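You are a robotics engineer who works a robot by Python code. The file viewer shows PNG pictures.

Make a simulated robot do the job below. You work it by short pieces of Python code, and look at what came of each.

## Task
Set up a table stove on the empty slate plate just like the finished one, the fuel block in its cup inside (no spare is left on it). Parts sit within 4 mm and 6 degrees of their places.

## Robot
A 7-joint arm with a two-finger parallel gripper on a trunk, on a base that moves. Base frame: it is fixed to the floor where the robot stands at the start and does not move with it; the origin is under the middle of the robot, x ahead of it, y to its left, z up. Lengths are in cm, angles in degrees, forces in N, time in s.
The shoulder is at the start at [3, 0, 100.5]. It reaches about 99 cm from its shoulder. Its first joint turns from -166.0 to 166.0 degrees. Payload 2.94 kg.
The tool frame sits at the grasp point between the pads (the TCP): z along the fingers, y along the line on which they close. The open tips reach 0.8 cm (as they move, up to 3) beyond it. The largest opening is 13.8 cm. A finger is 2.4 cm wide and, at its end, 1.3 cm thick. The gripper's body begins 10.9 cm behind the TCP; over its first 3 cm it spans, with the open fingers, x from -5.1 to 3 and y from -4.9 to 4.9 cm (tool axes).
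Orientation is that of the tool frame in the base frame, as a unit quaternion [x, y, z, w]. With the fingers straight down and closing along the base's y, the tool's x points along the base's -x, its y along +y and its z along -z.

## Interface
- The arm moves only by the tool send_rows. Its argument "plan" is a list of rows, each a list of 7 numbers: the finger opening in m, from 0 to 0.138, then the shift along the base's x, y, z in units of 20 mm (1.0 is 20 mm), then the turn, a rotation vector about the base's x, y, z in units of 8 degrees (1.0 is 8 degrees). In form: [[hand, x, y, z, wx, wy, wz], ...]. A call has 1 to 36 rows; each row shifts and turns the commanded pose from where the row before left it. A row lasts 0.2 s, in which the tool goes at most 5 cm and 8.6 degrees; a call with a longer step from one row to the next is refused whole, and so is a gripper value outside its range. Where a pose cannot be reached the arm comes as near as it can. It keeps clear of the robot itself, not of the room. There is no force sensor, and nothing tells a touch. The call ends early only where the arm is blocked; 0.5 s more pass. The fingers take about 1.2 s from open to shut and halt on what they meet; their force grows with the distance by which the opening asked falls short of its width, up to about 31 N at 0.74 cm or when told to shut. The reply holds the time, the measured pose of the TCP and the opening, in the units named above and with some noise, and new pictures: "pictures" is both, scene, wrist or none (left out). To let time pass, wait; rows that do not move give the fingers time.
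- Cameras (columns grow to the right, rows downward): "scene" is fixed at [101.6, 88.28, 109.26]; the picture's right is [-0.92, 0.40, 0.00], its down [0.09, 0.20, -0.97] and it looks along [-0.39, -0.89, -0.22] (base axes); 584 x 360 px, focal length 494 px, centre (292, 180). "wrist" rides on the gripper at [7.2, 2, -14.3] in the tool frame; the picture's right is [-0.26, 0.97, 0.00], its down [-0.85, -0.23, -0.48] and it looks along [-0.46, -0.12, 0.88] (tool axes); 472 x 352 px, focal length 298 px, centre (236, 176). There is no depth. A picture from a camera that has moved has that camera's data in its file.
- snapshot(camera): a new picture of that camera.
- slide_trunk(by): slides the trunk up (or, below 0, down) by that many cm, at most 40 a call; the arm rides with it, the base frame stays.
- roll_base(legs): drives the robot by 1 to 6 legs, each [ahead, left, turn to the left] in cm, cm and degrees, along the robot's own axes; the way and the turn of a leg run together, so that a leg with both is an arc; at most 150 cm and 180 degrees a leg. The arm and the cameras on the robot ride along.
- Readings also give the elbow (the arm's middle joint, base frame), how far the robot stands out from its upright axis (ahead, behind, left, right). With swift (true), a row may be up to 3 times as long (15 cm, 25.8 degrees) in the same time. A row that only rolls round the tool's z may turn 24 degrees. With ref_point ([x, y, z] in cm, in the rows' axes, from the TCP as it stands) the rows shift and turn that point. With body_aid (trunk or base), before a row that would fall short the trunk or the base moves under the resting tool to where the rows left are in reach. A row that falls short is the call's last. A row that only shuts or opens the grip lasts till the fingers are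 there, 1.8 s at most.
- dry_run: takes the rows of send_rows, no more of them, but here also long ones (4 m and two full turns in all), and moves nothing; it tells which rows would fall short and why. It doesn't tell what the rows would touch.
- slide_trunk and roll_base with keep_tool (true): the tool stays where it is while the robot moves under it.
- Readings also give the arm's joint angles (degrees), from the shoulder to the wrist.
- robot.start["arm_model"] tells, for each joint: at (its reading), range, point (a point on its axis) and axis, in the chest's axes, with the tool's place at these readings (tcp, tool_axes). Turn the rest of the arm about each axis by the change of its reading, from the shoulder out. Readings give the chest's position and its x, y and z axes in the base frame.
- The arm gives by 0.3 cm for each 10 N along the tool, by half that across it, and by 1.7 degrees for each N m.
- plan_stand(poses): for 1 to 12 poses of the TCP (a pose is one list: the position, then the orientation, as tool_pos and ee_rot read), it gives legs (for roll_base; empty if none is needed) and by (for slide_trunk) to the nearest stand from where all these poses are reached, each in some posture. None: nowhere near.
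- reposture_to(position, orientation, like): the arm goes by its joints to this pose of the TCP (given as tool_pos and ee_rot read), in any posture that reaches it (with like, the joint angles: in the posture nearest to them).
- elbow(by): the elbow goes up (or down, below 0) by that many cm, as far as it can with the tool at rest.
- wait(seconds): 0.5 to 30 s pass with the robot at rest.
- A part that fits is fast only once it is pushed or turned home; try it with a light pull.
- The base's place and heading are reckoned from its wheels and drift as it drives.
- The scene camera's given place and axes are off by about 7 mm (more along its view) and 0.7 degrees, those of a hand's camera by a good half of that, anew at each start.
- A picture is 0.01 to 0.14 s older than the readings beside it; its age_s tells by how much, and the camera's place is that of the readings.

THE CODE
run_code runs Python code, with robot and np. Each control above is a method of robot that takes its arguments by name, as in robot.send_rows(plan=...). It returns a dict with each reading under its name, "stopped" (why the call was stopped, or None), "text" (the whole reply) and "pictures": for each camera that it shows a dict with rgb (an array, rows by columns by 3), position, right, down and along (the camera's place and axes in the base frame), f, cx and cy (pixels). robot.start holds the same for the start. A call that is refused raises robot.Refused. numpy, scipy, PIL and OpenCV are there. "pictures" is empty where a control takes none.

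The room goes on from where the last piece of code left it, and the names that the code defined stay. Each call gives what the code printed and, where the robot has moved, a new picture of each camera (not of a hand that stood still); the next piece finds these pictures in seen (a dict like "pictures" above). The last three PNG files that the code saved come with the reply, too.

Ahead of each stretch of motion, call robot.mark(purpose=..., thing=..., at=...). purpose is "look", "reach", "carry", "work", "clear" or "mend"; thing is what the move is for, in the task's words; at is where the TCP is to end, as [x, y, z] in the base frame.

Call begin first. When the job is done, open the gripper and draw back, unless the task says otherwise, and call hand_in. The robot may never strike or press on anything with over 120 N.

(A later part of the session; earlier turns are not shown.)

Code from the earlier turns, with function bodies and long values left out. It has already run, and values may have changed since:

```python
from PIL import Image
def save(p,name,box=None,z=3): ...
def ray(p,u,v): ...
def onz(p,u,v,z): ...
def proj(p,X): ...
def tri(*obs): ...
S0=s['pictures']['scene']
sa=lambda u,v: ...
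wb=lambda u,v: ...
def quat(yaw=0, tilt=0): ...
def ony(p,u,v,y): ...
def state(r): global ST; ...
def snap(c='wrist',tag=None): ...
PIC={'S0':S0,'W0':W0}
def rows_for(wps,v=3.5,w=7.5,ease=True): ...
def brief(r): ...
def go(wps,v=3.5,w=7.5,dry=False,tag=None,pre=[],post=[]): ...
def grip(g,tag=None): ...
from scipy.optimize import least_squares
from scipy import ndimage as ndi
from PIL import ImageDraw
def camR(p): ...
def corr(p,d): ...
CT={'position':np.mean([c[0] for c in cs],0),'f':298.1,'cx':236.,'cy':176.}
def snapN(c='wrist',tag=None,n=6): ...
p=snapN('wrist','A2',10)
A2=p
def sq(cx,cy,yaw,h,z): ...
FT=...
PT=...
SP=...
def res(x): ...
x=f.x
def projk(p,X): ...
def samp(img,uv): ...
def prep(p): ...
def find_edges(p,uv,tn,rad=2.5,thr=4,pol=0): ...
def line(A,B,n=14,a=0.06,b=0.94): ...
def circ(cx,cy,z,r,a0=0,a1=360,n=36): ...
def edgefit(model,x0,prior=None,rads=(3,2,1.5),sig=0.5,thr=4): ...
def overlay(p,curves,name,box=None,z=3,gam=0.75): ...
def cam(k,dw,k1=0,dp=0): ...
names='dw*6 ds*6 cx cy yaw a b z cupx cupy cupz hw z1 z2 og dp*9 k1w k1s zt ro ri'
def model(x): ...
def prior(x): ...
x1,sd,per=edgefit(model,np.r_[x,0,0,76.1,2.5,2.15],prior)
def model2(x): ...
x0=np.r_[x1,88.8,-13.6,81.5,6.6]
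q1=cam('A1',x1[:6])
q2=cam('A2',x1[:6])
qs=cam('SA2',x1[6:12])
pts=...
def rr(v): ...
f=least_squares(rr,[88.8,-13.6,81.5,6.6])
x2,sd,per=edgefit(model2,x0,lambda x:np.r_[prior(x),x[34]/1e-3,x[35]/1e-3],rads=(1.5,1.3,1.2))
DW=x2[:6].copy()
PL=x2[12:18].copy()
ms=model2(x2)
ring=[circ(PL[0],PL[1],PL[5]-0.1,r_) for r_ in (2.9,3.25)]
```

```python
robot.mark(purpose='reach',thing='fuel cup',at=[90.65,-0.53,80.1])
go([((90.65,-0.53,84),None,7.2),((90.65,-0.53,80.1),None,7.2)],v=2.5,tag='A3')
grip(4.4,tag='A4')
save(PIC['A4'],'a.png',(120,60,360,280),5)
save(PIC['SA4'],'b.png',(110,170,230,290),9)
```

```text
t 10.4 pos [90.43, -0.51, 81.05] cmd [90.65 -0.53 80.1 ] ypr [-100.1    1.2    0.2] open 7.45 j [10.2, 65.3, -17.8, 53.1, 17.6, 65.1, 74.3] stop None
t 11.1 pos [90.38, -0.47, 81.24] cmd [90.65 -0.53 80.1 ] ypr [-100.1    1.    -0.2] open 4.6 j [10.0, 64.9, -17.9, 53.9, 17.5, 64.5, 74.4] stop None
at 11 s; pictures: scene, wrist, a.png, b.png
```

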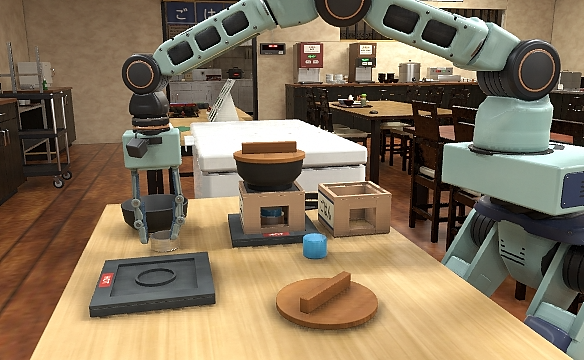

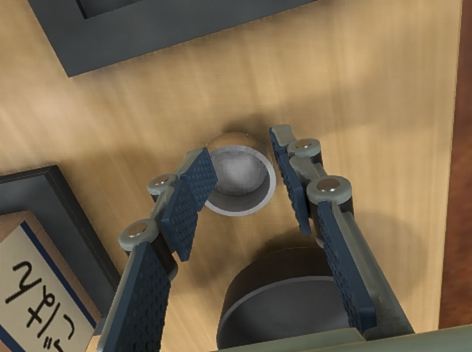

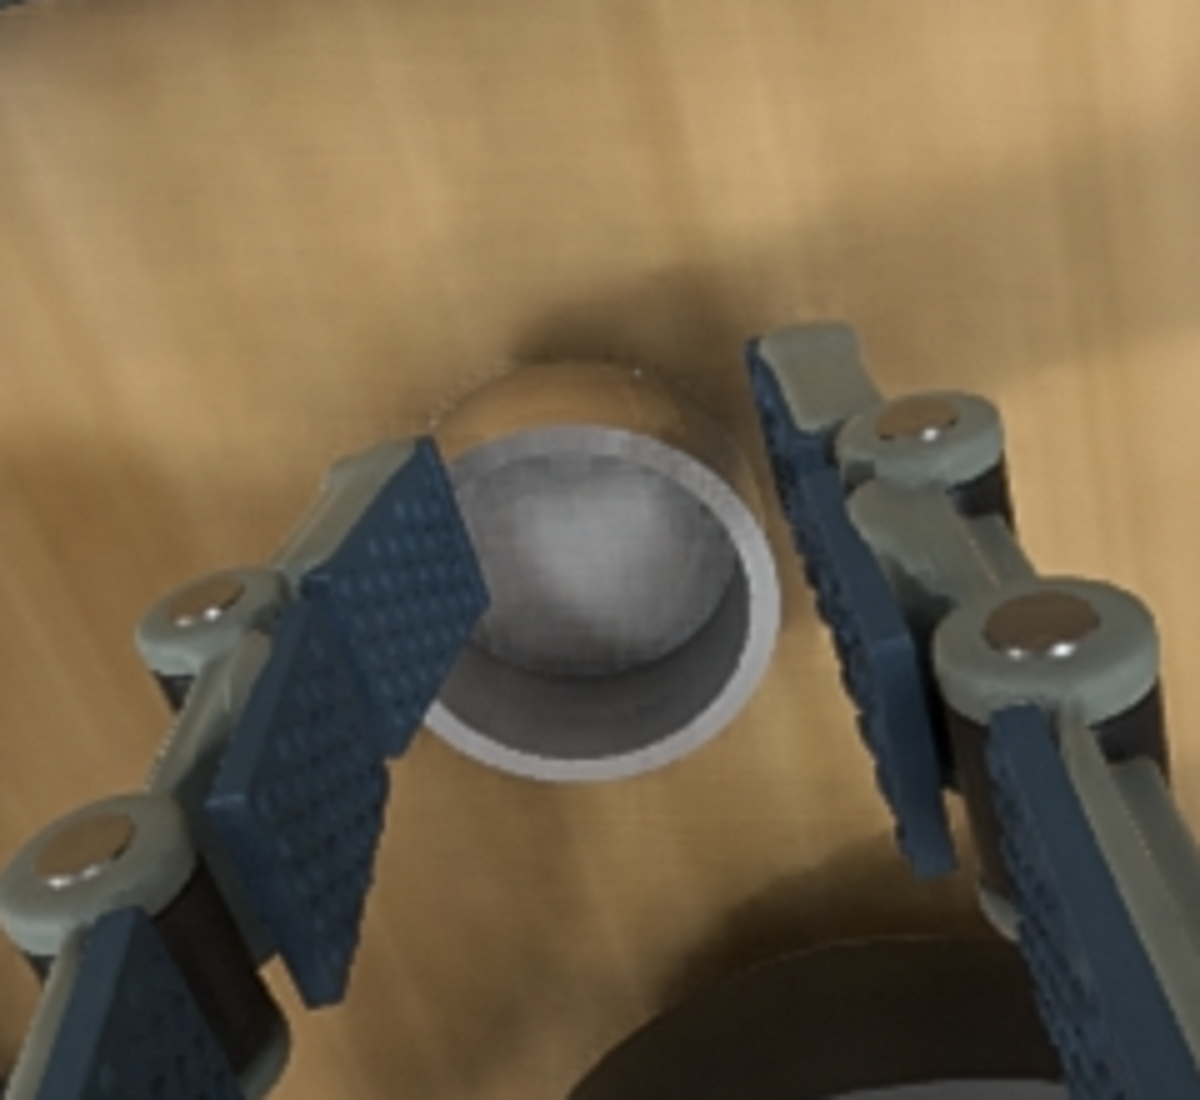

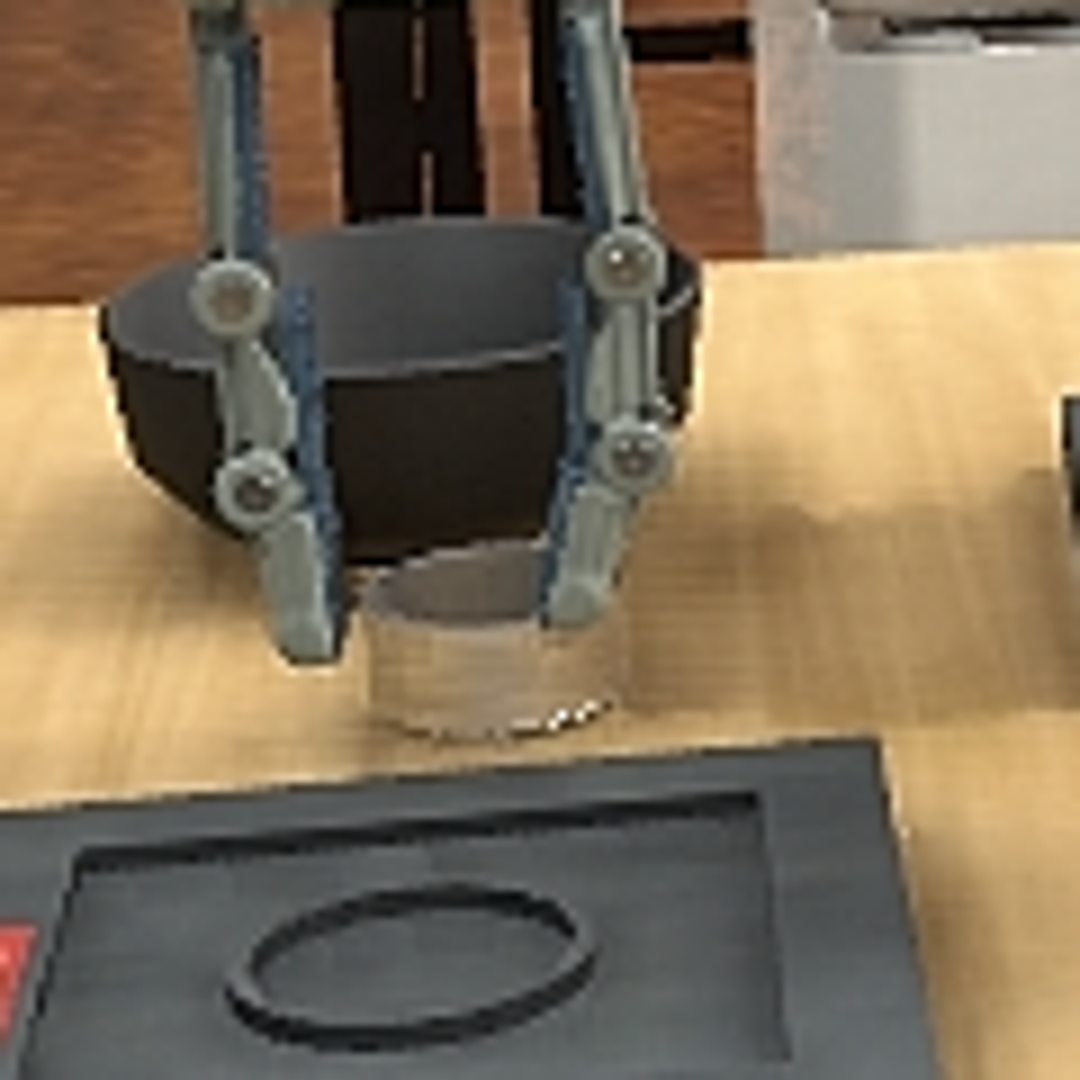

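```python
print(ST['text'])
for nm,k in(('a.png','A3'),('b.png','A4')):
    q=cam(k,DW);print(q['position'],PIC[k]['tool_pos'])
    overlay(q,[circ(90.654,-0.535,78.64,2.66),line(*sq(*PL[:4],PL[5])[[0,3]],30,0,1),line(*sq(*PL[:4],PL[5])[[0,1]],30,0,1),circ(89.26,-15.32,81.7,6.8)],nm,None,3)
save(PIC['SA3'],'c.png',(110,170,230,290),9)
```

```text
time: 11.1
tool_pos: [90.38, -0.47, 81.24]
ee_rot: [0.766, 0.642, -0.008, -0.004]
opening: 4.6
joint angles: [10.0, 64.9, -17.9, 53.9, 17.5, 64.5, 74.4]
elbow: [61.3, 12.68, 120.88]
joints allow a turn about the tool's z of: [110.0, -270.0]
trunk travel left (down, up): [-30.5, 14.9]
robot x, y, heading: [24.76, 19.67, 0.3]
stands out: [71.1, 28.3, 28.3, 28.3]
chest position: [24.69, 19.81, 108.43]
chest axes: [[1.0, 0.0021, 0.0027], [-0.0021, 1.0, -0.0008], [-0.0027, 0.0008, 1.0]]
[94.13722202  6.59686755 95.24508357] [90.43, -0.51, 81.05]
[93.95767817  6.55663518 95.22404233] [90.38, -0.47, 81.24]
at 11 s; pictures: a.png, b.png, c.png
```

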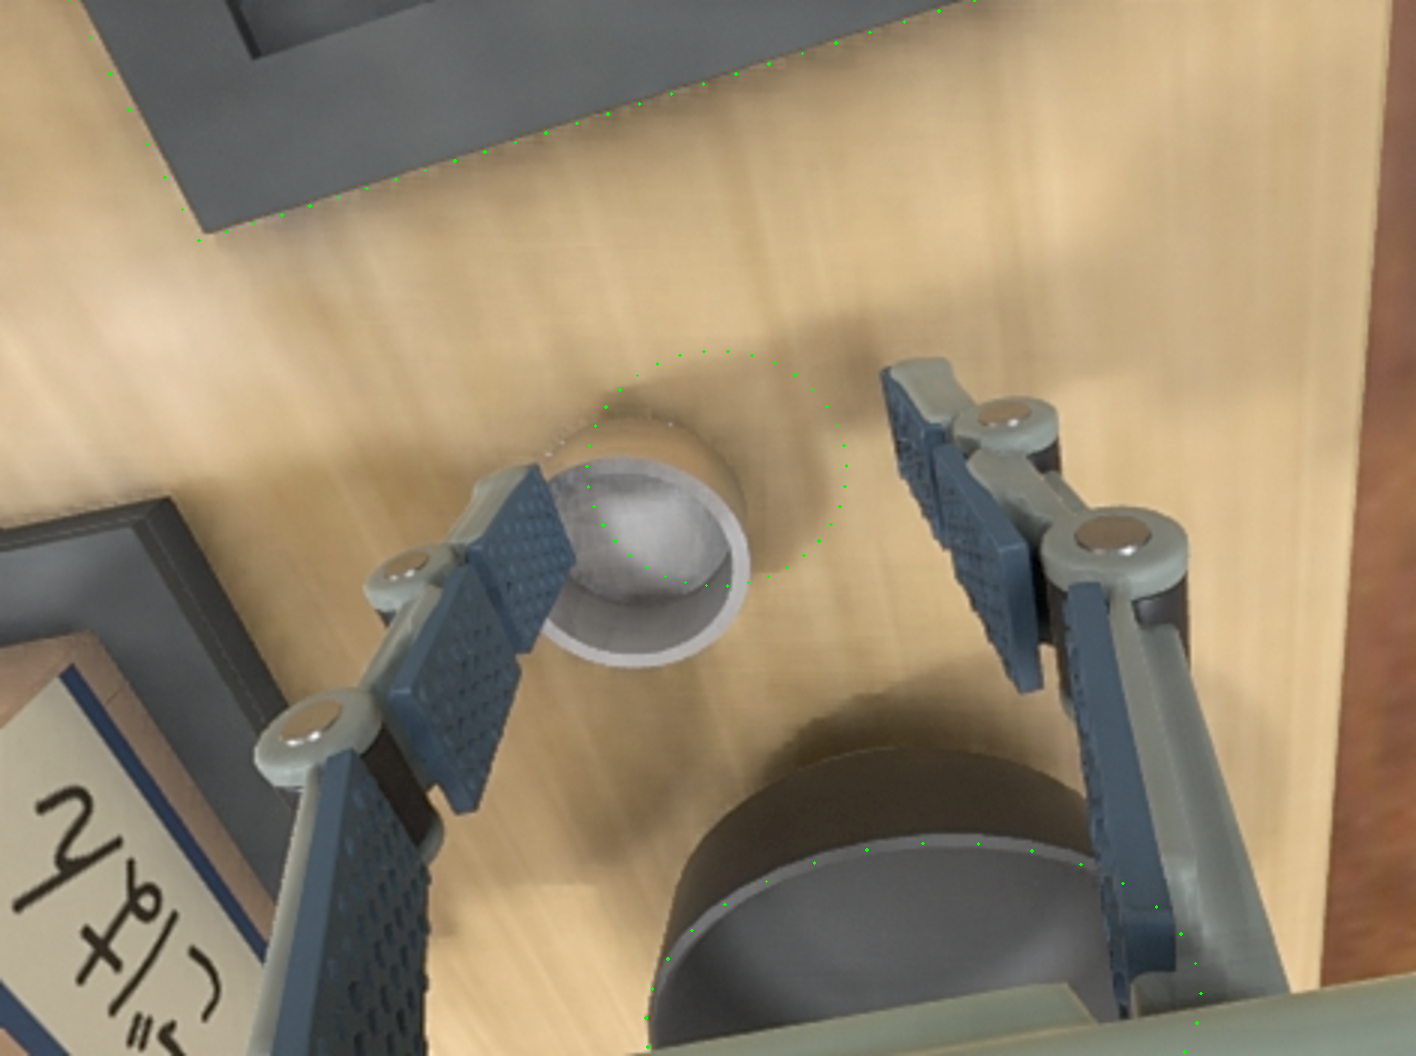

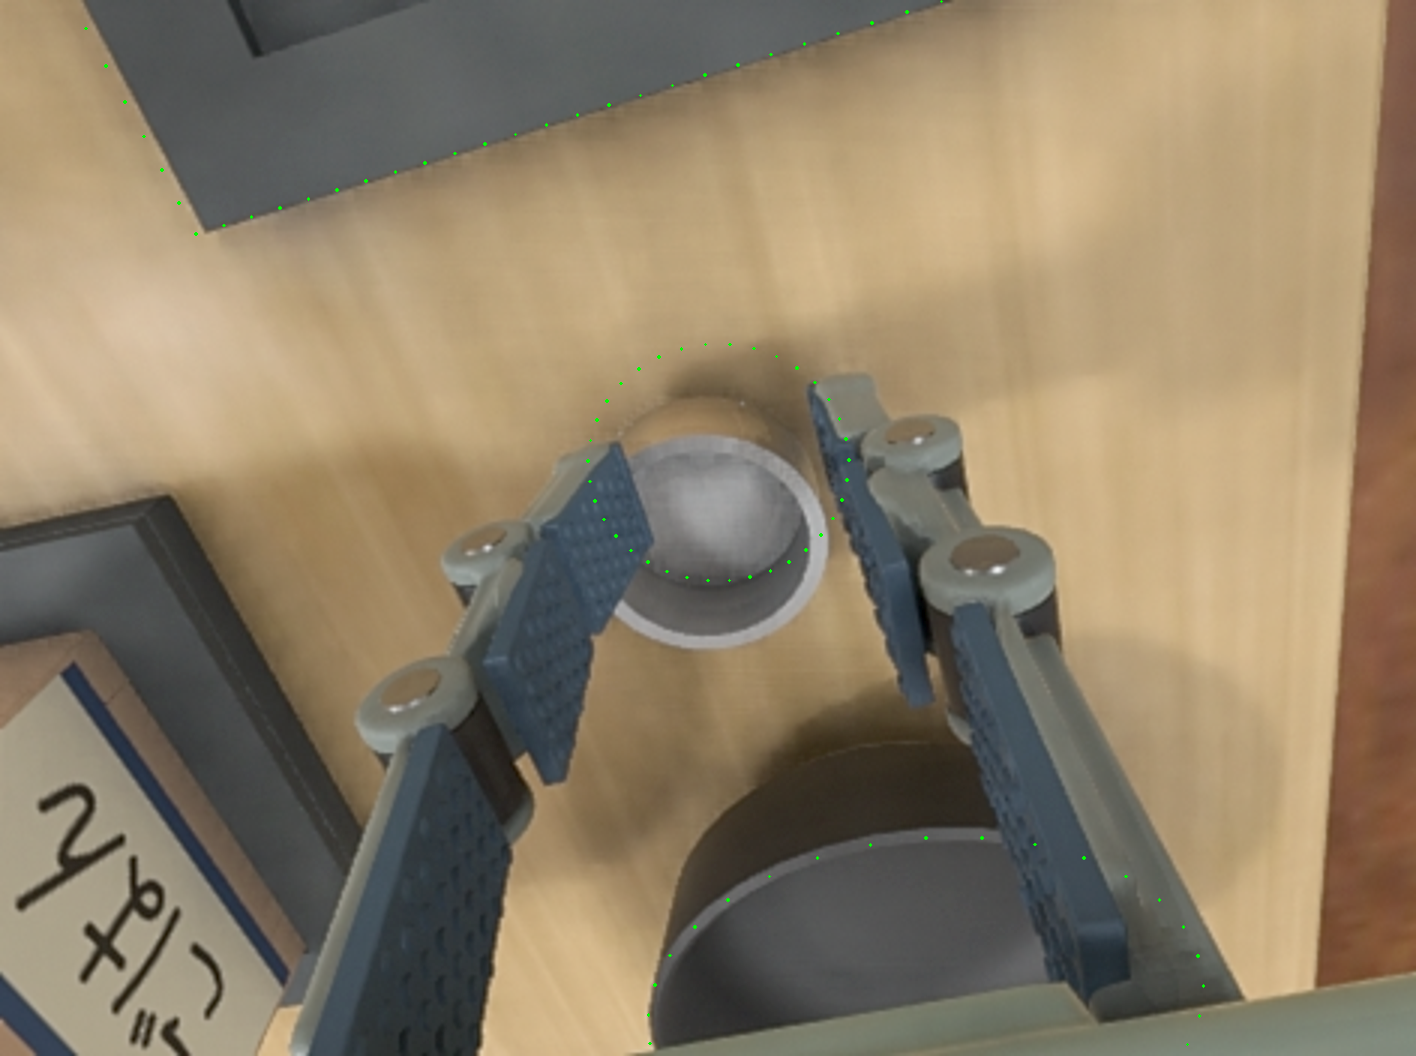

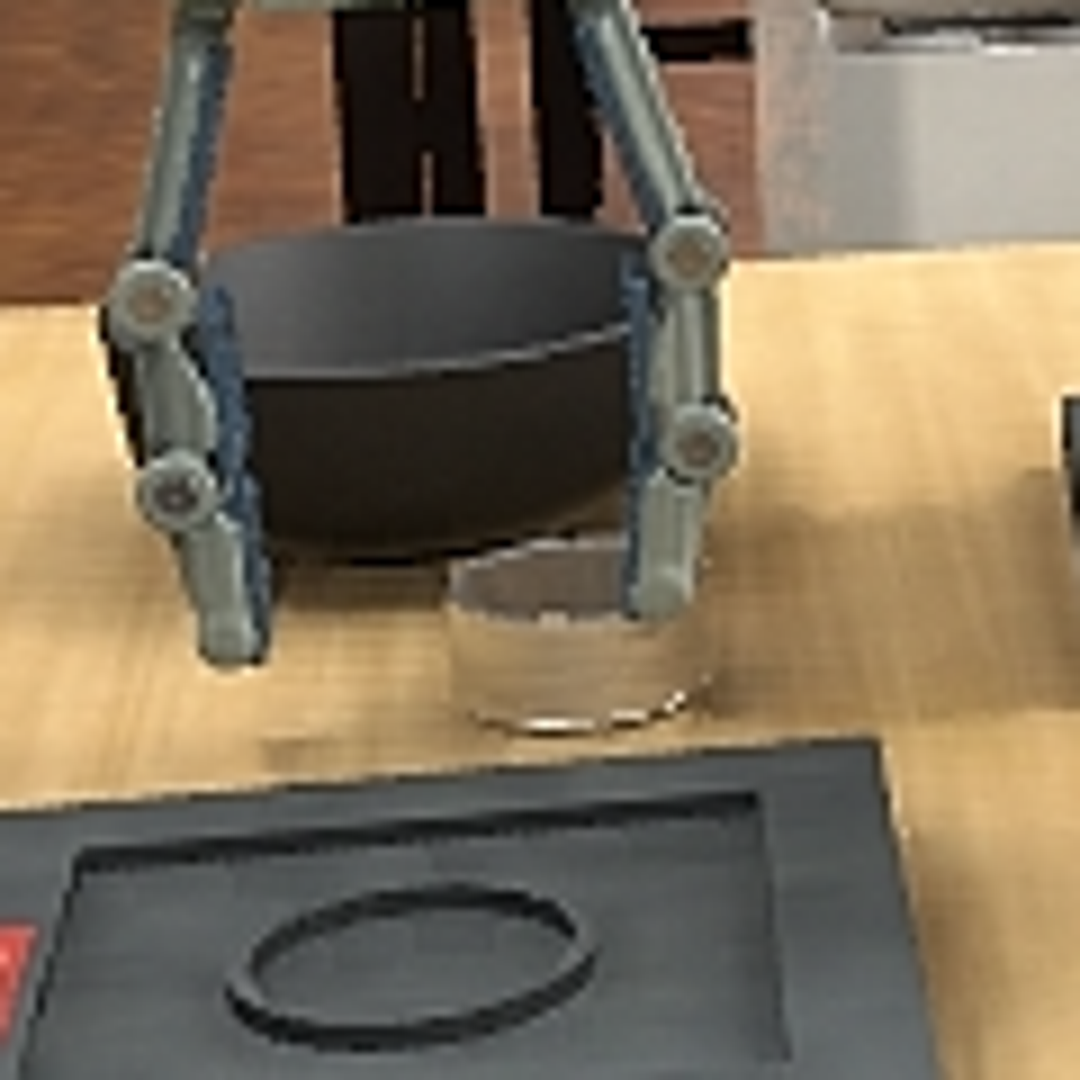

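```python
def fitcup(k,c0,z=78.64,arcs=((0,360),),ro=2.64,rads=(4,2,1.3),dp=0):
    q=cam(k,DW,0,dp)
    x,sd,per=edgefit(lambda x:[(q,circ(x[0],x[1],z,ro,a,b,24)) for a,b in arcs],c0,rads=rads);print('cup',x.round(2),per);return x
c0=onz(cam('A4',DW),707/3,541/3,78.64);print(c0)
c=fitcup('A4',c0[:2],arcs=((-130,110),),rads=(2,1.3))
robot.mark(purpose='mend',thing='fuel cup',at=[c[0],c[1],83.5])
go([((90.6,-0.53,82.6),None,4.4),((c[0],c[1],83.6),None,8.2)],v=1.6,tag='A5')
q=cam('A5',DW)
overlay(q,[circ(c[0],c[1],78.64,2.66),line(*sq(*PL[:4],PL[5])[[0,3]],30,0,1),line(*sq(*PL[:4],PL[5])[[0,1]],30,0,1),circ(89.26,-15.32,81.7,6.8)],'a.png',None,3)
```

```text
[89.73128201 -1.93004064 78.64      ]
cup [89.77 -1.76] [(11, -0.02, 0.48)]
t 12.5 pos [89.81, -1.77, 83.62] cmd [89.77 -1.76 83.6 ] ypr [-100.1   -0.1   -0.2] open 8.17 j [10.8, 60.9, -18.1, 57.3, 17.5, 64.0, 72.6] stop None
at 12 s; pictures: scene, wrist, a.png
```

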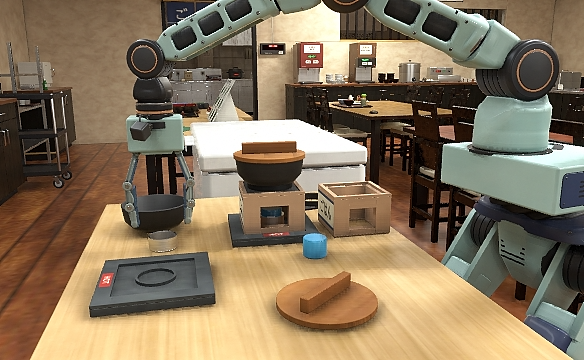

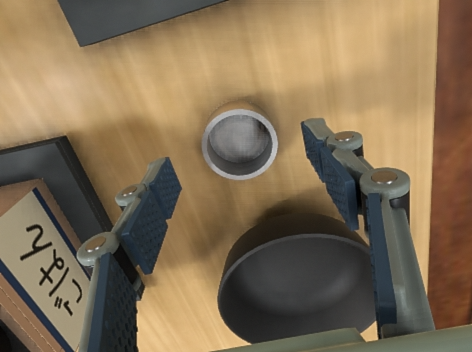

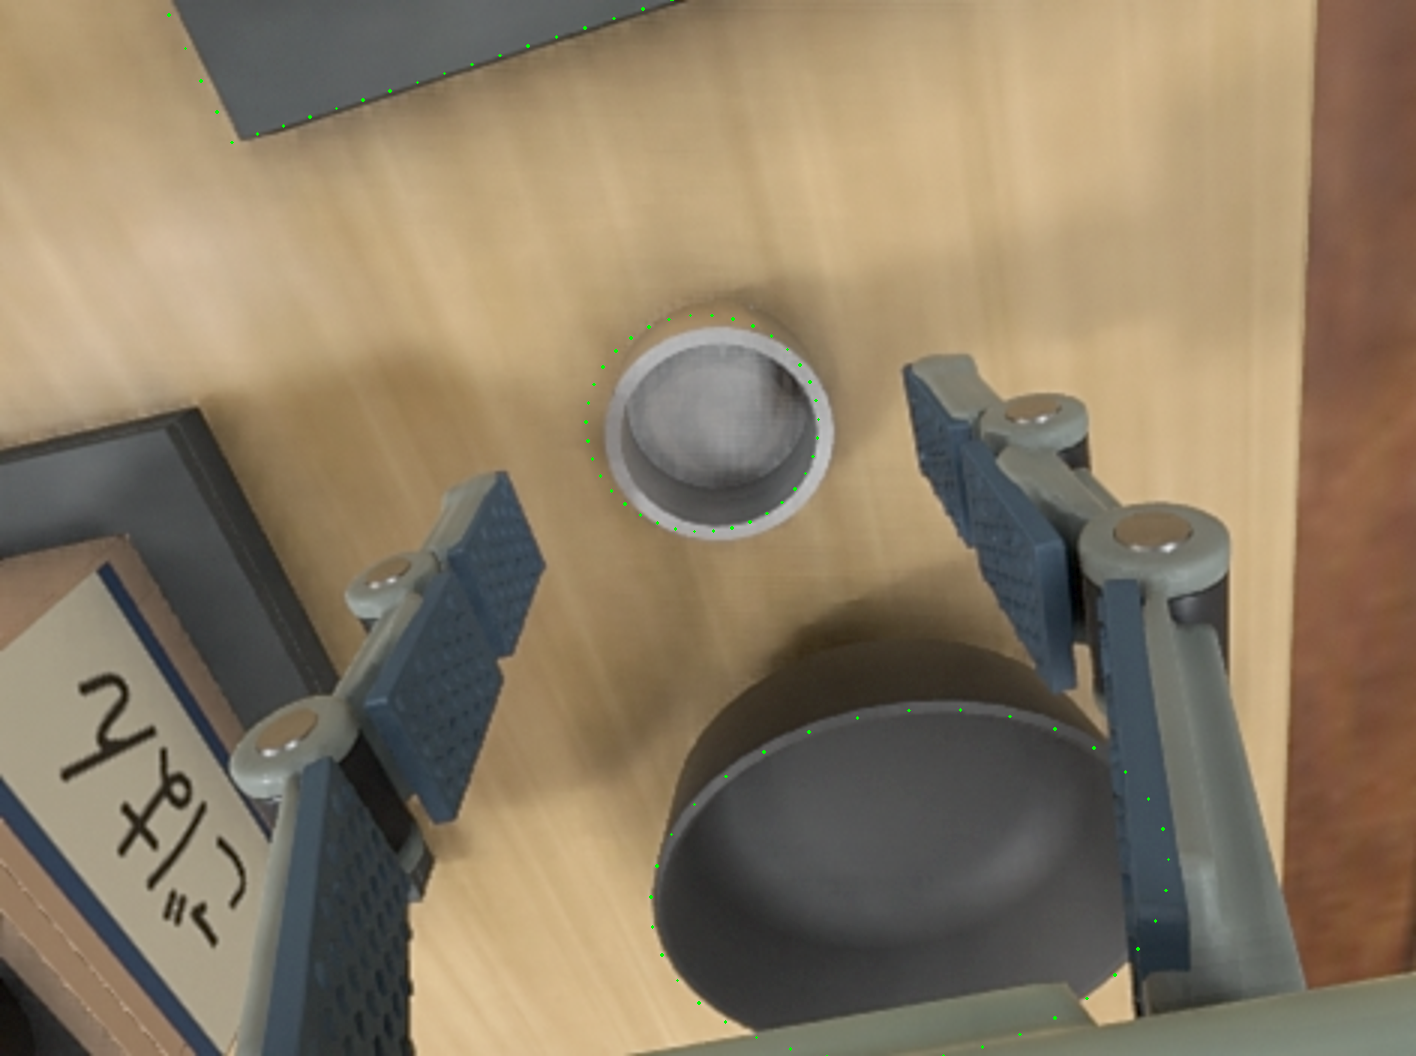

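```python
FT=FT[:2]
KS=['W2','A1','A2','A3','A4','A5']
def unpack(x):
    d=dict(dw=x[:6],ds=x[6:12],pl=x[12:18],zt=x[18],cup=x[19:22],ro=x[22],ri=x[23],cup2=x[24:26],pot=x[26:30],fin=x[30:34])
    d['dp']={k:x[34+6*i:40+6*i] for i,k in enumerate(KS)};return d
def cam6(k,dw,e):
    q=corr(corr(PIC[k],dw),np.r_[0,0,0,e[3:6]]);q['position']=q['position']+e[:3];return q
def model3(x):
    d=unpack(x);cx,cy,yaw,a,b,z=d['pl'];O=sq(cx,cy,yaw,a,z);B=sq(cx,cy,yaw,a,d['zt']);m=[];cup=d['cup'];ro,ri=d['ro'],d['ri'];pot=d['pot']
    Q={k:cam6(k,d['dw'],d['dp'][k]) for k in KS}
    q=Q['W2'];m+=[(q,line(B[0],B[1])),(q,line(O[2],O[3],8,.03,.3)),(q,line(O[2],O[3],8,.7,.97)),(q,line(O[3],O[0],12,.05,.8)),(q,line(B[1],B[2]))]
    q=Q['A1'];m+=[(q,line(B[0],B[1])),(q,line(O[1],O[2])),(q,line(O[2],O[3],8,.7,.97)),(q,line(O[2],O[3],5,.02,.1)),(q,line(O[3],O[0])),(q,circ(*cup,ro)),(q,circ(*pot,-150,15,24))]
    q=Q['A2'];m+=[(q,line(O[3],O[0],20)),(q,line(O[0],O[1],10,.02,.3)),(q,line(O[3],O[2],3,.01,.04)),(q,circ(*cup,ro)),(q,circ(*cup,ri,-200,20,24)),(q,circ(*pot,-165,-20,24))]
    for k in('A3','A4','A5'):
        q=Q[k];m+=[(q,line(O[0],O[3],16,.02,.6)),(q,line(O[0],O[1],8,.02,.17))]
    q=Q['A5'];m+=[(q,circ(*d['cup2'],cup[2],ro)),(q,circ(*d['cup2'],cup[2],ri,-200,20,24)),(q,circ(*pot,170,215,10))]
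    q=cam('SA2',d['ds']);m+=[(q,line(O[3],O[0])),(q,line(O[2],O[3],8,.05,.95)),(q,line(O[0],O[1])),(q,line(B[1],B[2])),(q,line(O[1],O[2])),(q,circ(*pot,-170,-20,20))]
    return m
def prior3(x):
    d=unpack(x);hw,z1,z2,og=d['fin'];out=[];cx,cy,yaw,a,b,z=d['pl'];I=sq(cx,cy,yaw,b,z)
    q=corr(CT,d['dw'])
    for (g,uvs),zz in zip(FT,(z1,z2)):
        X=[[hw,g/2+og,zz],[-hw,g/2+og,zz],[hw,-g/2-og,zz],[-hw,-g/2-og,zz]]
        out+=list((projk(q,X)-uvs).ravel()/0.5)
    for k,dd in PT.items():
        q=cam6(k,d['dw'],d['dp'][k])
        for i,uv in dd['i'].items(): out+=list((projk(q,I[i])[0]-np.array(uv)/3)/0.7)
    out+=list(d['dw']/.3)+list(d['ds']/np.array([.7,.7,1.2,.6,.6,.6]))+[og/0.1,(z1-0.75)/0.1]
    for k in KS: out+=list(d['dp'][k]/np.array([.07,.07,.07,.1,.1,.1]))
    return np.array(out)
c2=onz(cam('A5',DW),719.5/3,433.5/3,78.64)[:2]
x0=np.r_[x2[:18],x2[36],x2[18:21],2.66,2.27,c2,x2[39:43],x2[21:25],np.zeros(36)]
x3,sd,per=edgefit(model3,x0,prior3,rads=(4,2,1.3),sig=0.4)
for k,v in unpack(x3).items(): print(k,v if k=='dp' and 0 else ({a:b.round(2) for a,b in v.items()} if k=='dp' else (np.round(v,2),np.round(unpack(sd)[k],2))))
print(per)
```

```text
dw (array([-0.07, -0.25, -0.09,  0.07,  0.08,  0.33]), array([0.04, 0.06, 0.12, 0.1 , 0.1 , 0.08]))
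ds (array([-0.3 ,  0.27, -0.8 ,  0.05, -0.61,  0.21]), array([0.23, 0.18, 0.22, 0.09, 0.15, 0.13]))
pl (array([ 93.61,  14.66, -10.01,   8.49,   6.07,  77.78]), array([0.05, 0.06, 0.1 , 0.02, 0.03, 0.13]))
zt (np.float64(76.13), np.float64(0.13))
cup (array([90.7 , -0.57, 78.53]), array([0.04, 0.06, 0.14]))
ro (np.float64(2.66), np.float64(0.01))
ri (np.float64(2.28), np.float64(0.01))
cup2 (array([89.96, -2.14]), array([0.05, 0.06]))
pot (array([ 89.28, -15.42,  81.51,   6.84]), array([0.06, 0.12, 0.15, 0.04]))
fin (array([1.18, 0.74, 2.52, 0.03]), array([0.01, 0.09, 0.11, 0.04]))
dp {'W2': array([-0.  ,  0.02,  0.03, -0.09,  0.04, -0.  ]), 'A1': array([-0.01,  0.  , -0.11,  0.13, -0.03,  0.01]), 'A2': array([ 0.06, -0.08, -0.01, -0.02,  0.05,  0.06]), 'A3': array([-0.02, -0.05,  0.01, -0.03,  0.01, -0.02]), 'A4': array([-0.02,  0.03,  0.02,  0.01, -0.01, -0.04]), 'A5': array([-0.01,  0.06,  0.07,  0.  , -0.02, -0.02])}
[(14, -0.12, 0.13), (8, -0.05, 0.1), (8, -0.07, 0.12), (12, 0.04, 0.06), (14, 0.01, 0.09), (13, 0.0, 0.06), (14, -0.01, 0.08), (8, 0.02, 0.04), (5, -0.01, 0.04), (14, -0.05, 0.1), (36, -0.19, 0.12), (24, 0.03, 0.06), (20, -0.01, 0.1), (10, 0.04, 0.06), (3, 0.02, 0.1), (36, 0.05, 0.07), (24, 0.07, 0.07), (24, -0.03, 0.09), (16, 0.01, 0.11), (8, 0.01, 0.05), (16, -0.0, 0.1), (8, -0.02, 0.05), (14, -0.02, 0.18), (6, -0.02, 0.04), (36, 0.03, 0.14), (24, -0.03, 0.08), (9, 0.0, 0.26), (14, 0.04, 0.21), (8, -0.02, 0.11), (14, 0.01, 0.13), (12, 0.04, 0.21), (14, -0.04, 0.14), (19, 0.09, 0.41)]
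at 12 s; pictures: none, as the robot has not moved
```

```python
d=unpack(x3);DW=d['dw'].copy();DS=d['ds'].copy();PL=d['pl'].copy();ZT=d['zt'];POT=d['pot'].copy()
robot.mark(purpose='reach',thing='fuel cup',at=[89.96,-2.14,80.0])
r=go([((89.96,-2.14,80.0),None,8.2)],v=1.8,tag='A6')
c=fitcup('A6',[89.96,-2.14],z=78.53,ro=2.66,rads=(2,1.3))
if abs(r['tool_pos'][2]-80)<0.3 and np.linalg.norm(c-[89.96,-2.14])<0.3:
    grip(4.4,tag='A7')
    save(PIC['A7'],'a.png',(120,60,360,280),5)
    save(PIC['SA7'],'b.png',(110,170,230,290),9)
```

```text
t 13.7 pos [90.11, -2.2, 80.01] cmd [89.96 -2.14 80.  ] ypr [-100.1    0.    -0.2] open 8.17 j [11.4, 64.7, -17.5, 55.9, 17.9, 61.6, 72.3] stop None
cup [89.93 -2.35] [(24, -0.0, 0.12)]
t 14.8 pos [90.11, -2.2, 80.02] cmd [89.96 -2.14 80.  ] ypr [-100.1    0.    -0.2] open 5.13 j [11.4, 64.6, -17.6, 56.0, 17.9, 61.6, 72.3] stop None
at 15 s; pictures: scene, wrist, a.png, b.png
```

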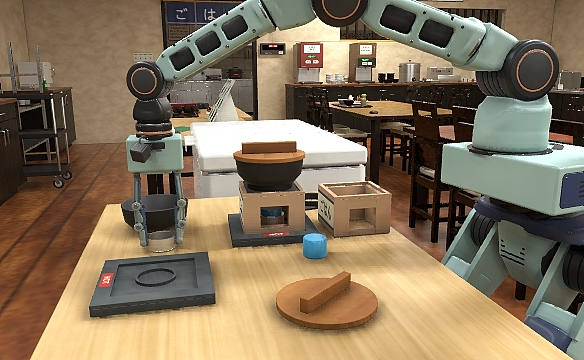

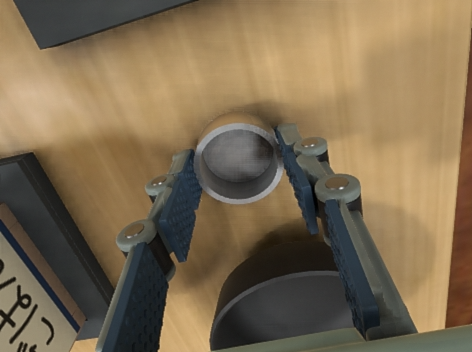

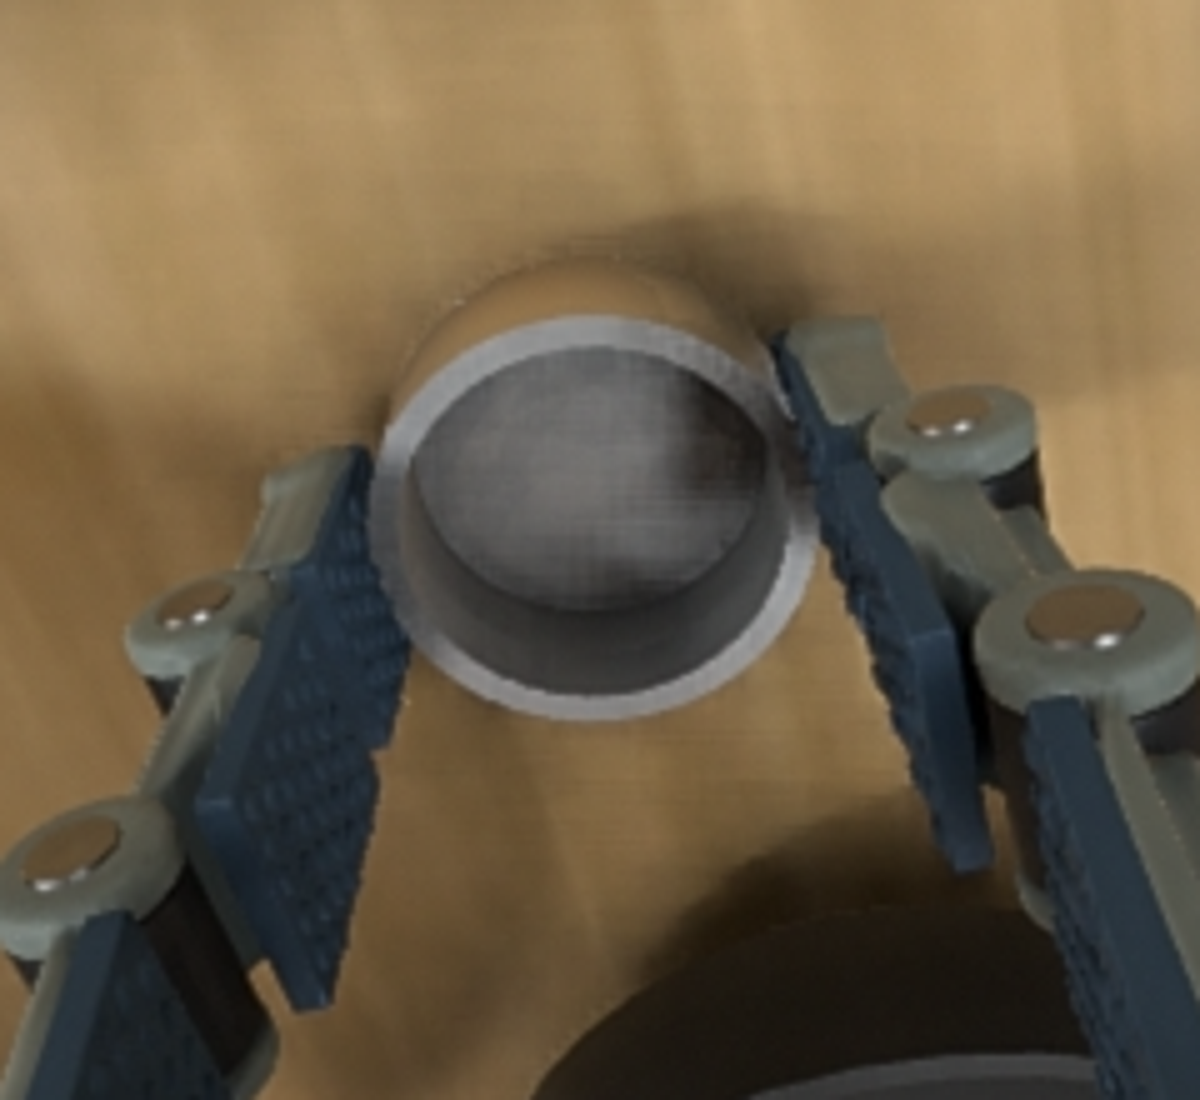

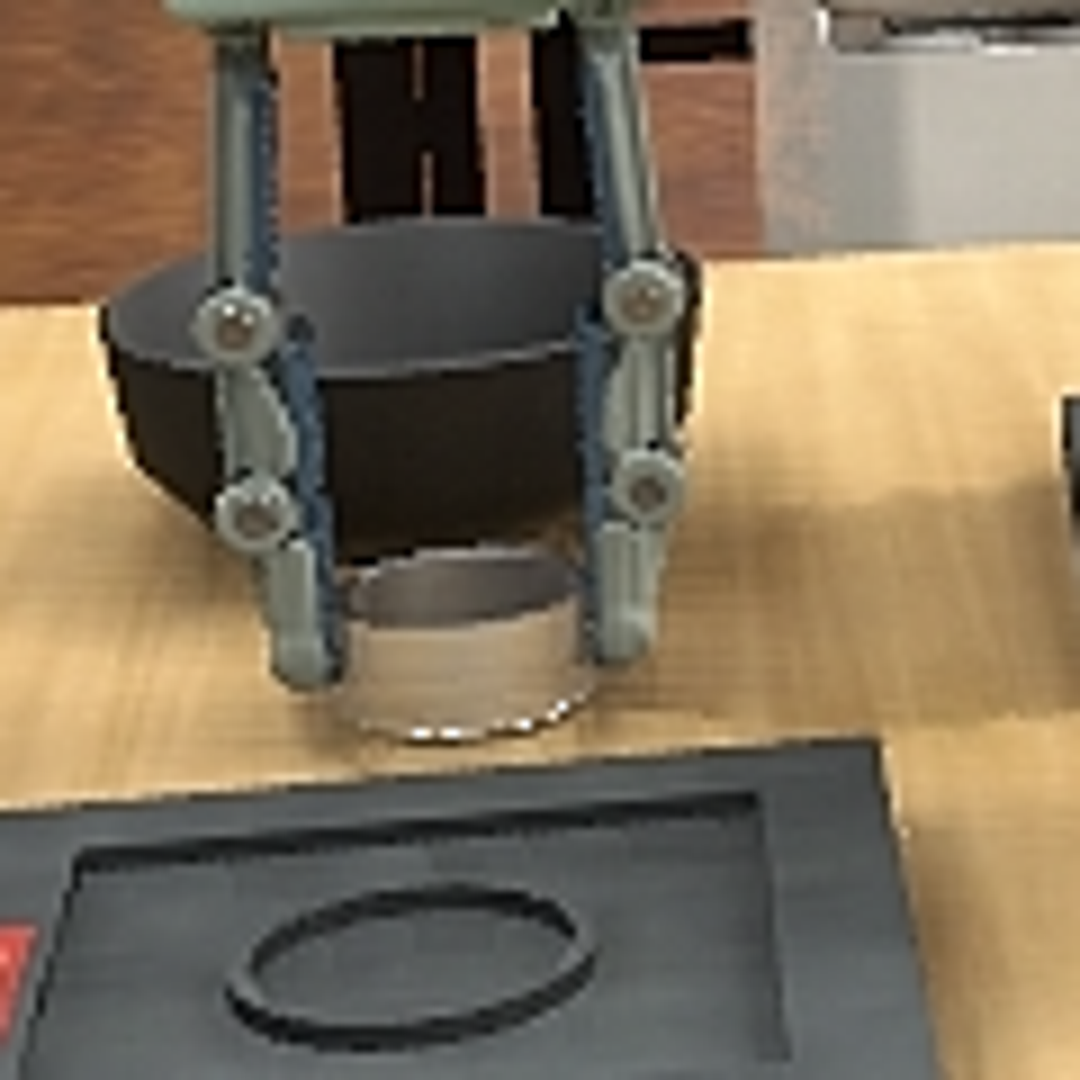

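```python
q=cam('A7',DW)
x,sd,per=edgefit(lambda x:[(q,circ(x[0],x[1],x[2],2.66,-150,-30,20)),(q,circ(x[0],x[1],x[2],2.66,20,140,20)),(q,circ(x[0],x[1],x[2],2.28,-200,20,30))],[89.96,-2.3,78.53],rads=(2,1.3));print(x,per,q['position'])
robot.mark(purpose='carry',thing='fuel cup',at=[93.6,14.66,81.15])
go([((90.2,-1.2,83.6),None,None),((91.2,3,85),None,None),((93.2,12.8,84.6),None,None),((93.6,14.8,82.7),None,None)],v=3,tag='A8')
def platecurves(z=None):
    cx,cy,yaw,a,b,z=PL;O=sq(cx,cy,yaw,a,z);I=sq(cx,cy,yaw,b,z)
    return [line(O[i],O[(i+1)%4],30,0,1) for i in range(4)]+[line(I[i],I[(i+1)%4],30,0,1) for i in range(4)]
overlay(cam('A8',DW),platecurves()+[circ(PL[0],PL[1],PL[5]-0.1,r_) for r_ in (2.77,3.13)],'a.png',None,3)
save(PIC['SA8'],'b.png',(95,210,225,320),9)
```

```text
[90.16429077 -2.38114359 78.56007466] [(20, 0.06, 0.08), (20, 0.04, 0.16), (27, -0.05, 0.19)] [93.33120364  4.83414724 94.22001863]
t 17.1 pos [93.6, 14.91, 82.76] cmd [93.6 14.8 82.7] ypr [-100.1   -0.1   -0.2] open 5.13 j [-3.8, 62.5, -17.8, 55.6, 17.4, 64.1, 87.7] stop None
at 17 s; pictures: scene, wrist, a.png, b.png
```

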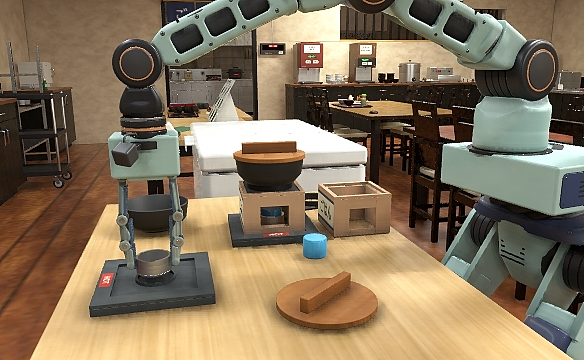

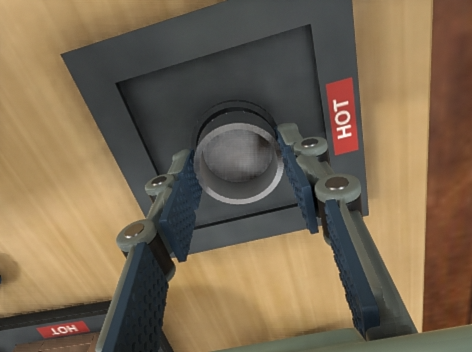

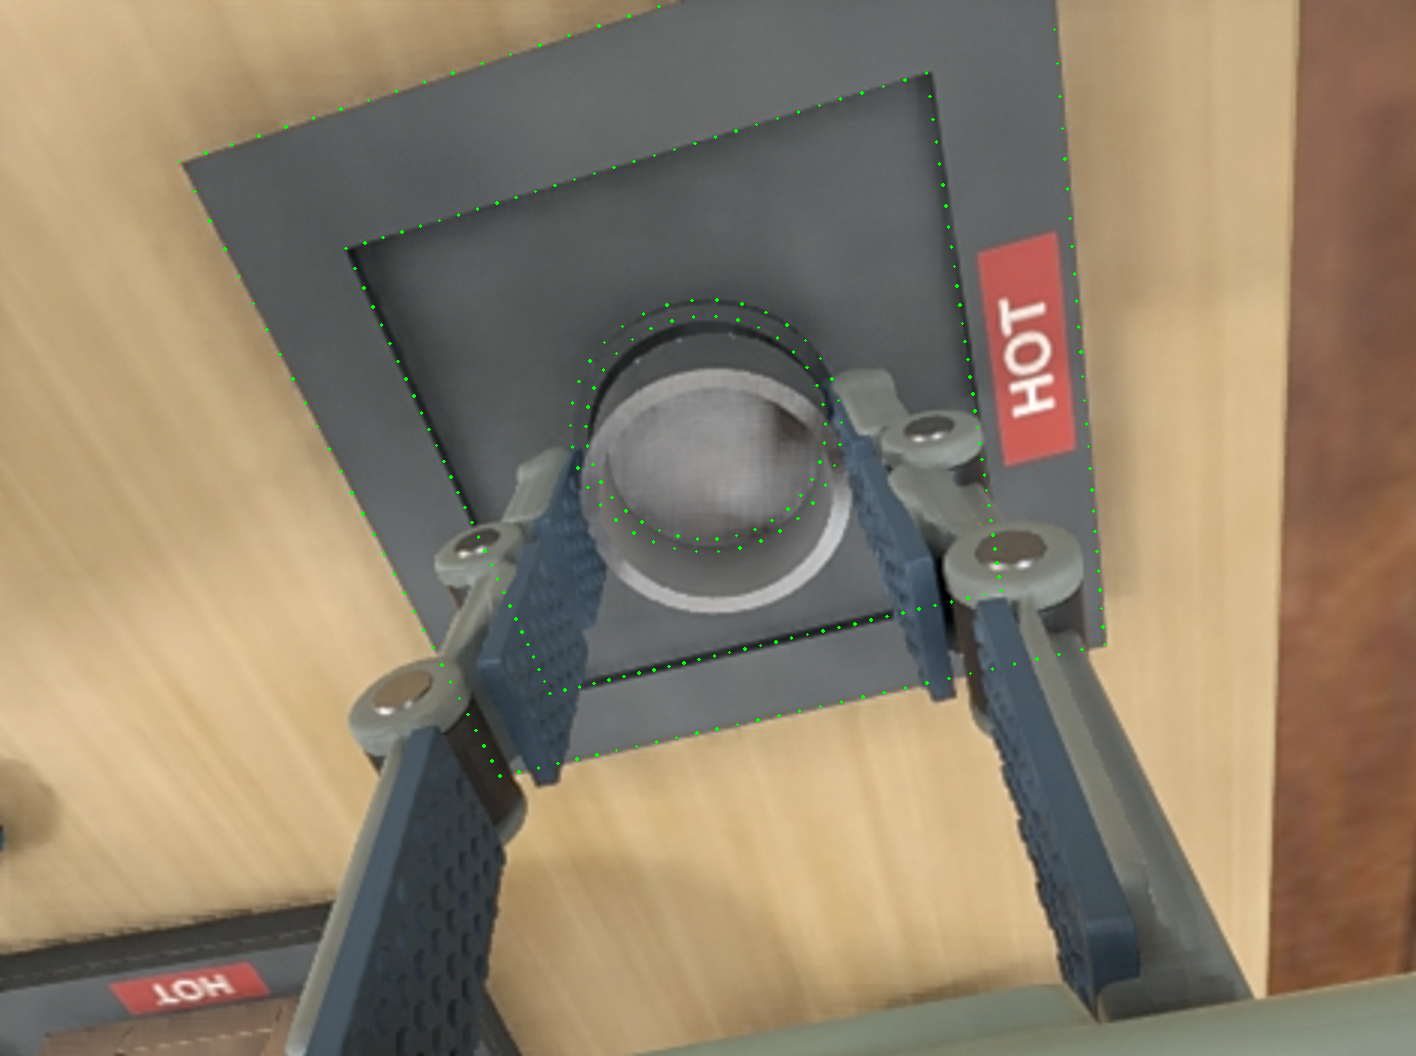

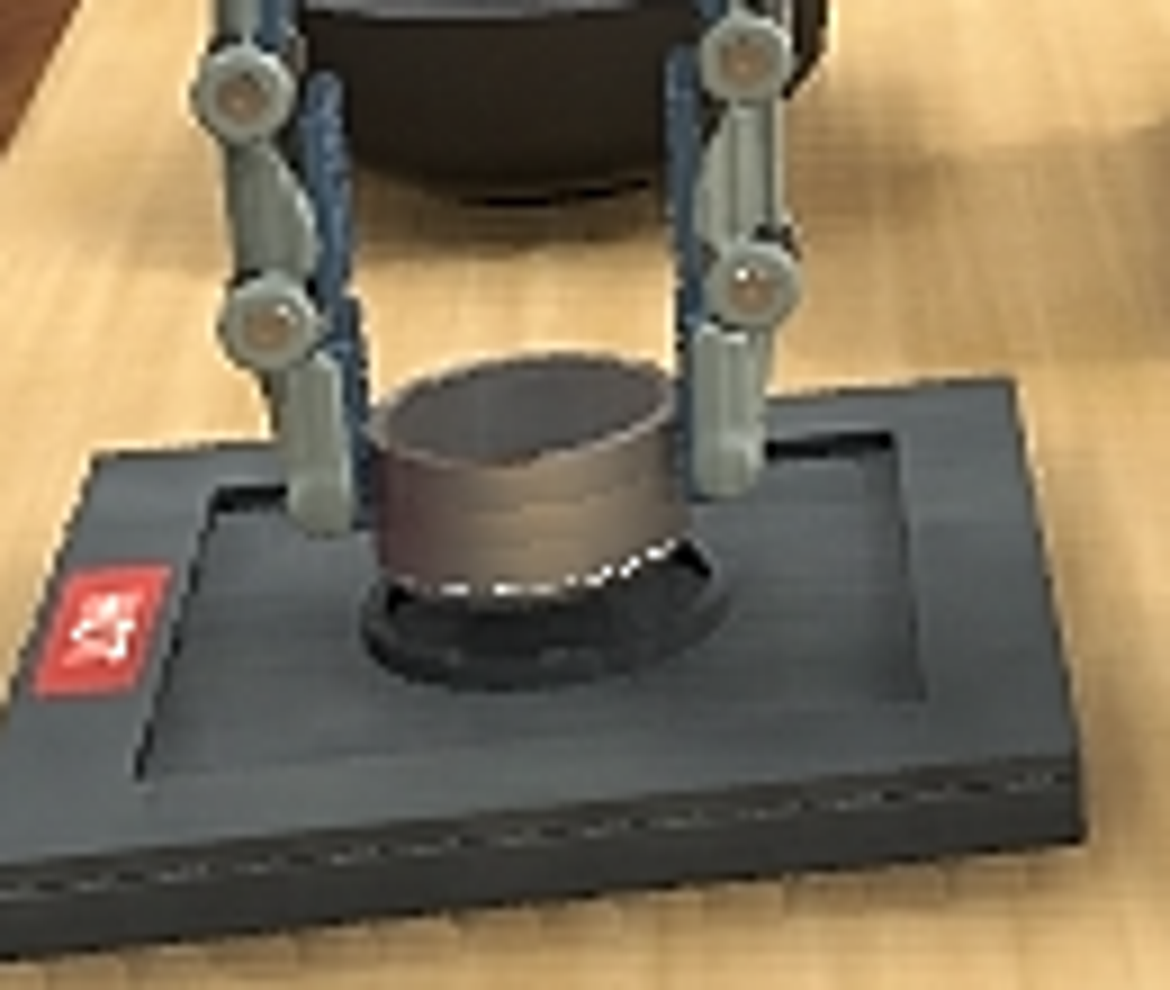

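```python
q=cam('A8',DW)
def mp(x):
    O=sq(x[0],x[1],x[2],PL[3],x[3]);return [(q,line(O[1],O[2],14,.03,.55)),(q,line(O[1],O[0],14,.03,.6)),(q,line(O[2],O[3],14,.1,.9)),(q,line(O[0],O[3],10,.15,.65))]
xp,sd,per=edgefit(mp,[*PL[:3],PL[5]],rads=(2,1.3));print('plate',xp.round(2),per)
x,sd,per=edgefit(lambda x:[(q,circ(x[0],x[1],x[2],2.66,-150,-50,20)),(q,circ(x[0],x[1],x[2],2.66,30,130,20)),(q,circ(x[0],x[1],x[2],2.28,-150,-30,20))],[93.65,14.7,81.25],rads=(2,1.3));print('cup',x.round(2),per)
# scene cam: ring depth
qs=cam('SA2',DS)
def mr(x):
    I=sq(PL[0],PL[1],PL[2],PL[4],x[0]);I2=sq(PL[0],PL[1],PL[2],PL[4],x[1])
    return [(qs,line(I[0],I[3])),(qs,line(I2[0],I2[3])),(qs,circ(PL[0],PL[1],x[2],2.77,-130,-60,10)),(qs,circ(PL[0],PL[1],x[3],2.77,-130,-60,10))]
x,sd,per=edgefit(mr,[77.8,77.3,77.7,77.3],rads=(1,1));print(x,per)
```

```text
plate [93.66 14.62 -9.97 77.85] [(14, 0.02, 0.08), (14, -0.0, 0.04), (13, 0.0, 0.09), (10, 0.0, 0.07)]
cup [93.82 14.67 81.24] [(20, 0.02, 0.08), (20, 0.01, 0.1), (20, -0.04, 0.07)]
[77.77822036 77.32637571 77.76963804 77.30592778] [(14, -0.02, 0.12), (14, -0.02, 0.15), (10, -0.0, 0.14), (10, 0.01, 0.15)]
at 17 s; pictures: none, as the robot has not moved
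```

```python
r=go([((93.45,14.75,82.0),None,None),((93.45,14.75,81.1),None,None)],v=0.7,tag='A9')
q=cam('A9',DW)
xp,sd,per=edgefit(mp,[*PL[:3],PL[5]],rads=(2,1.3));print('plate',xp.round(2),per)
x,sd,per=edgefit(lambda x:[(q,circ(x[0],x[1],x[2],2.66,-150,-50,20)),(q,circ(x[0],x[1],x[2],2.66,30,130,20)),(q,circ(x[0],x[1],x[2],2.28,-150,-30,20))],[93.65,14.65,79.7],rads=(2,1.3));print('cup',x.round(2),per)
save(PIC['SA9'],'b.png',(95,210,225,320),9)
```

```text
t 18.1 pos [93.61, 14.79, 81.48] cmd [93.45 14.75 81.1 ] ypr [-100.1   -0.1   -0.2] open 5.13 j [-3.7, 63.4, -17.6, 56.1, 17.6, 62.7, 87.5] stop None
plate [93.75 14.76 -9.92 77.78] [(13, -0.03, 0.08), (14, -0.0, 0.03), (13, 0.0, 0.11), (10, 0.02, 0.07)]
cup [93.78 14.73 79.89] [(20, 0.02, 0.08), (20, 0.02, 0.13), (20, -0.05, 0.07)]
at 18 s; pictures: scene, wrist, b.png
```

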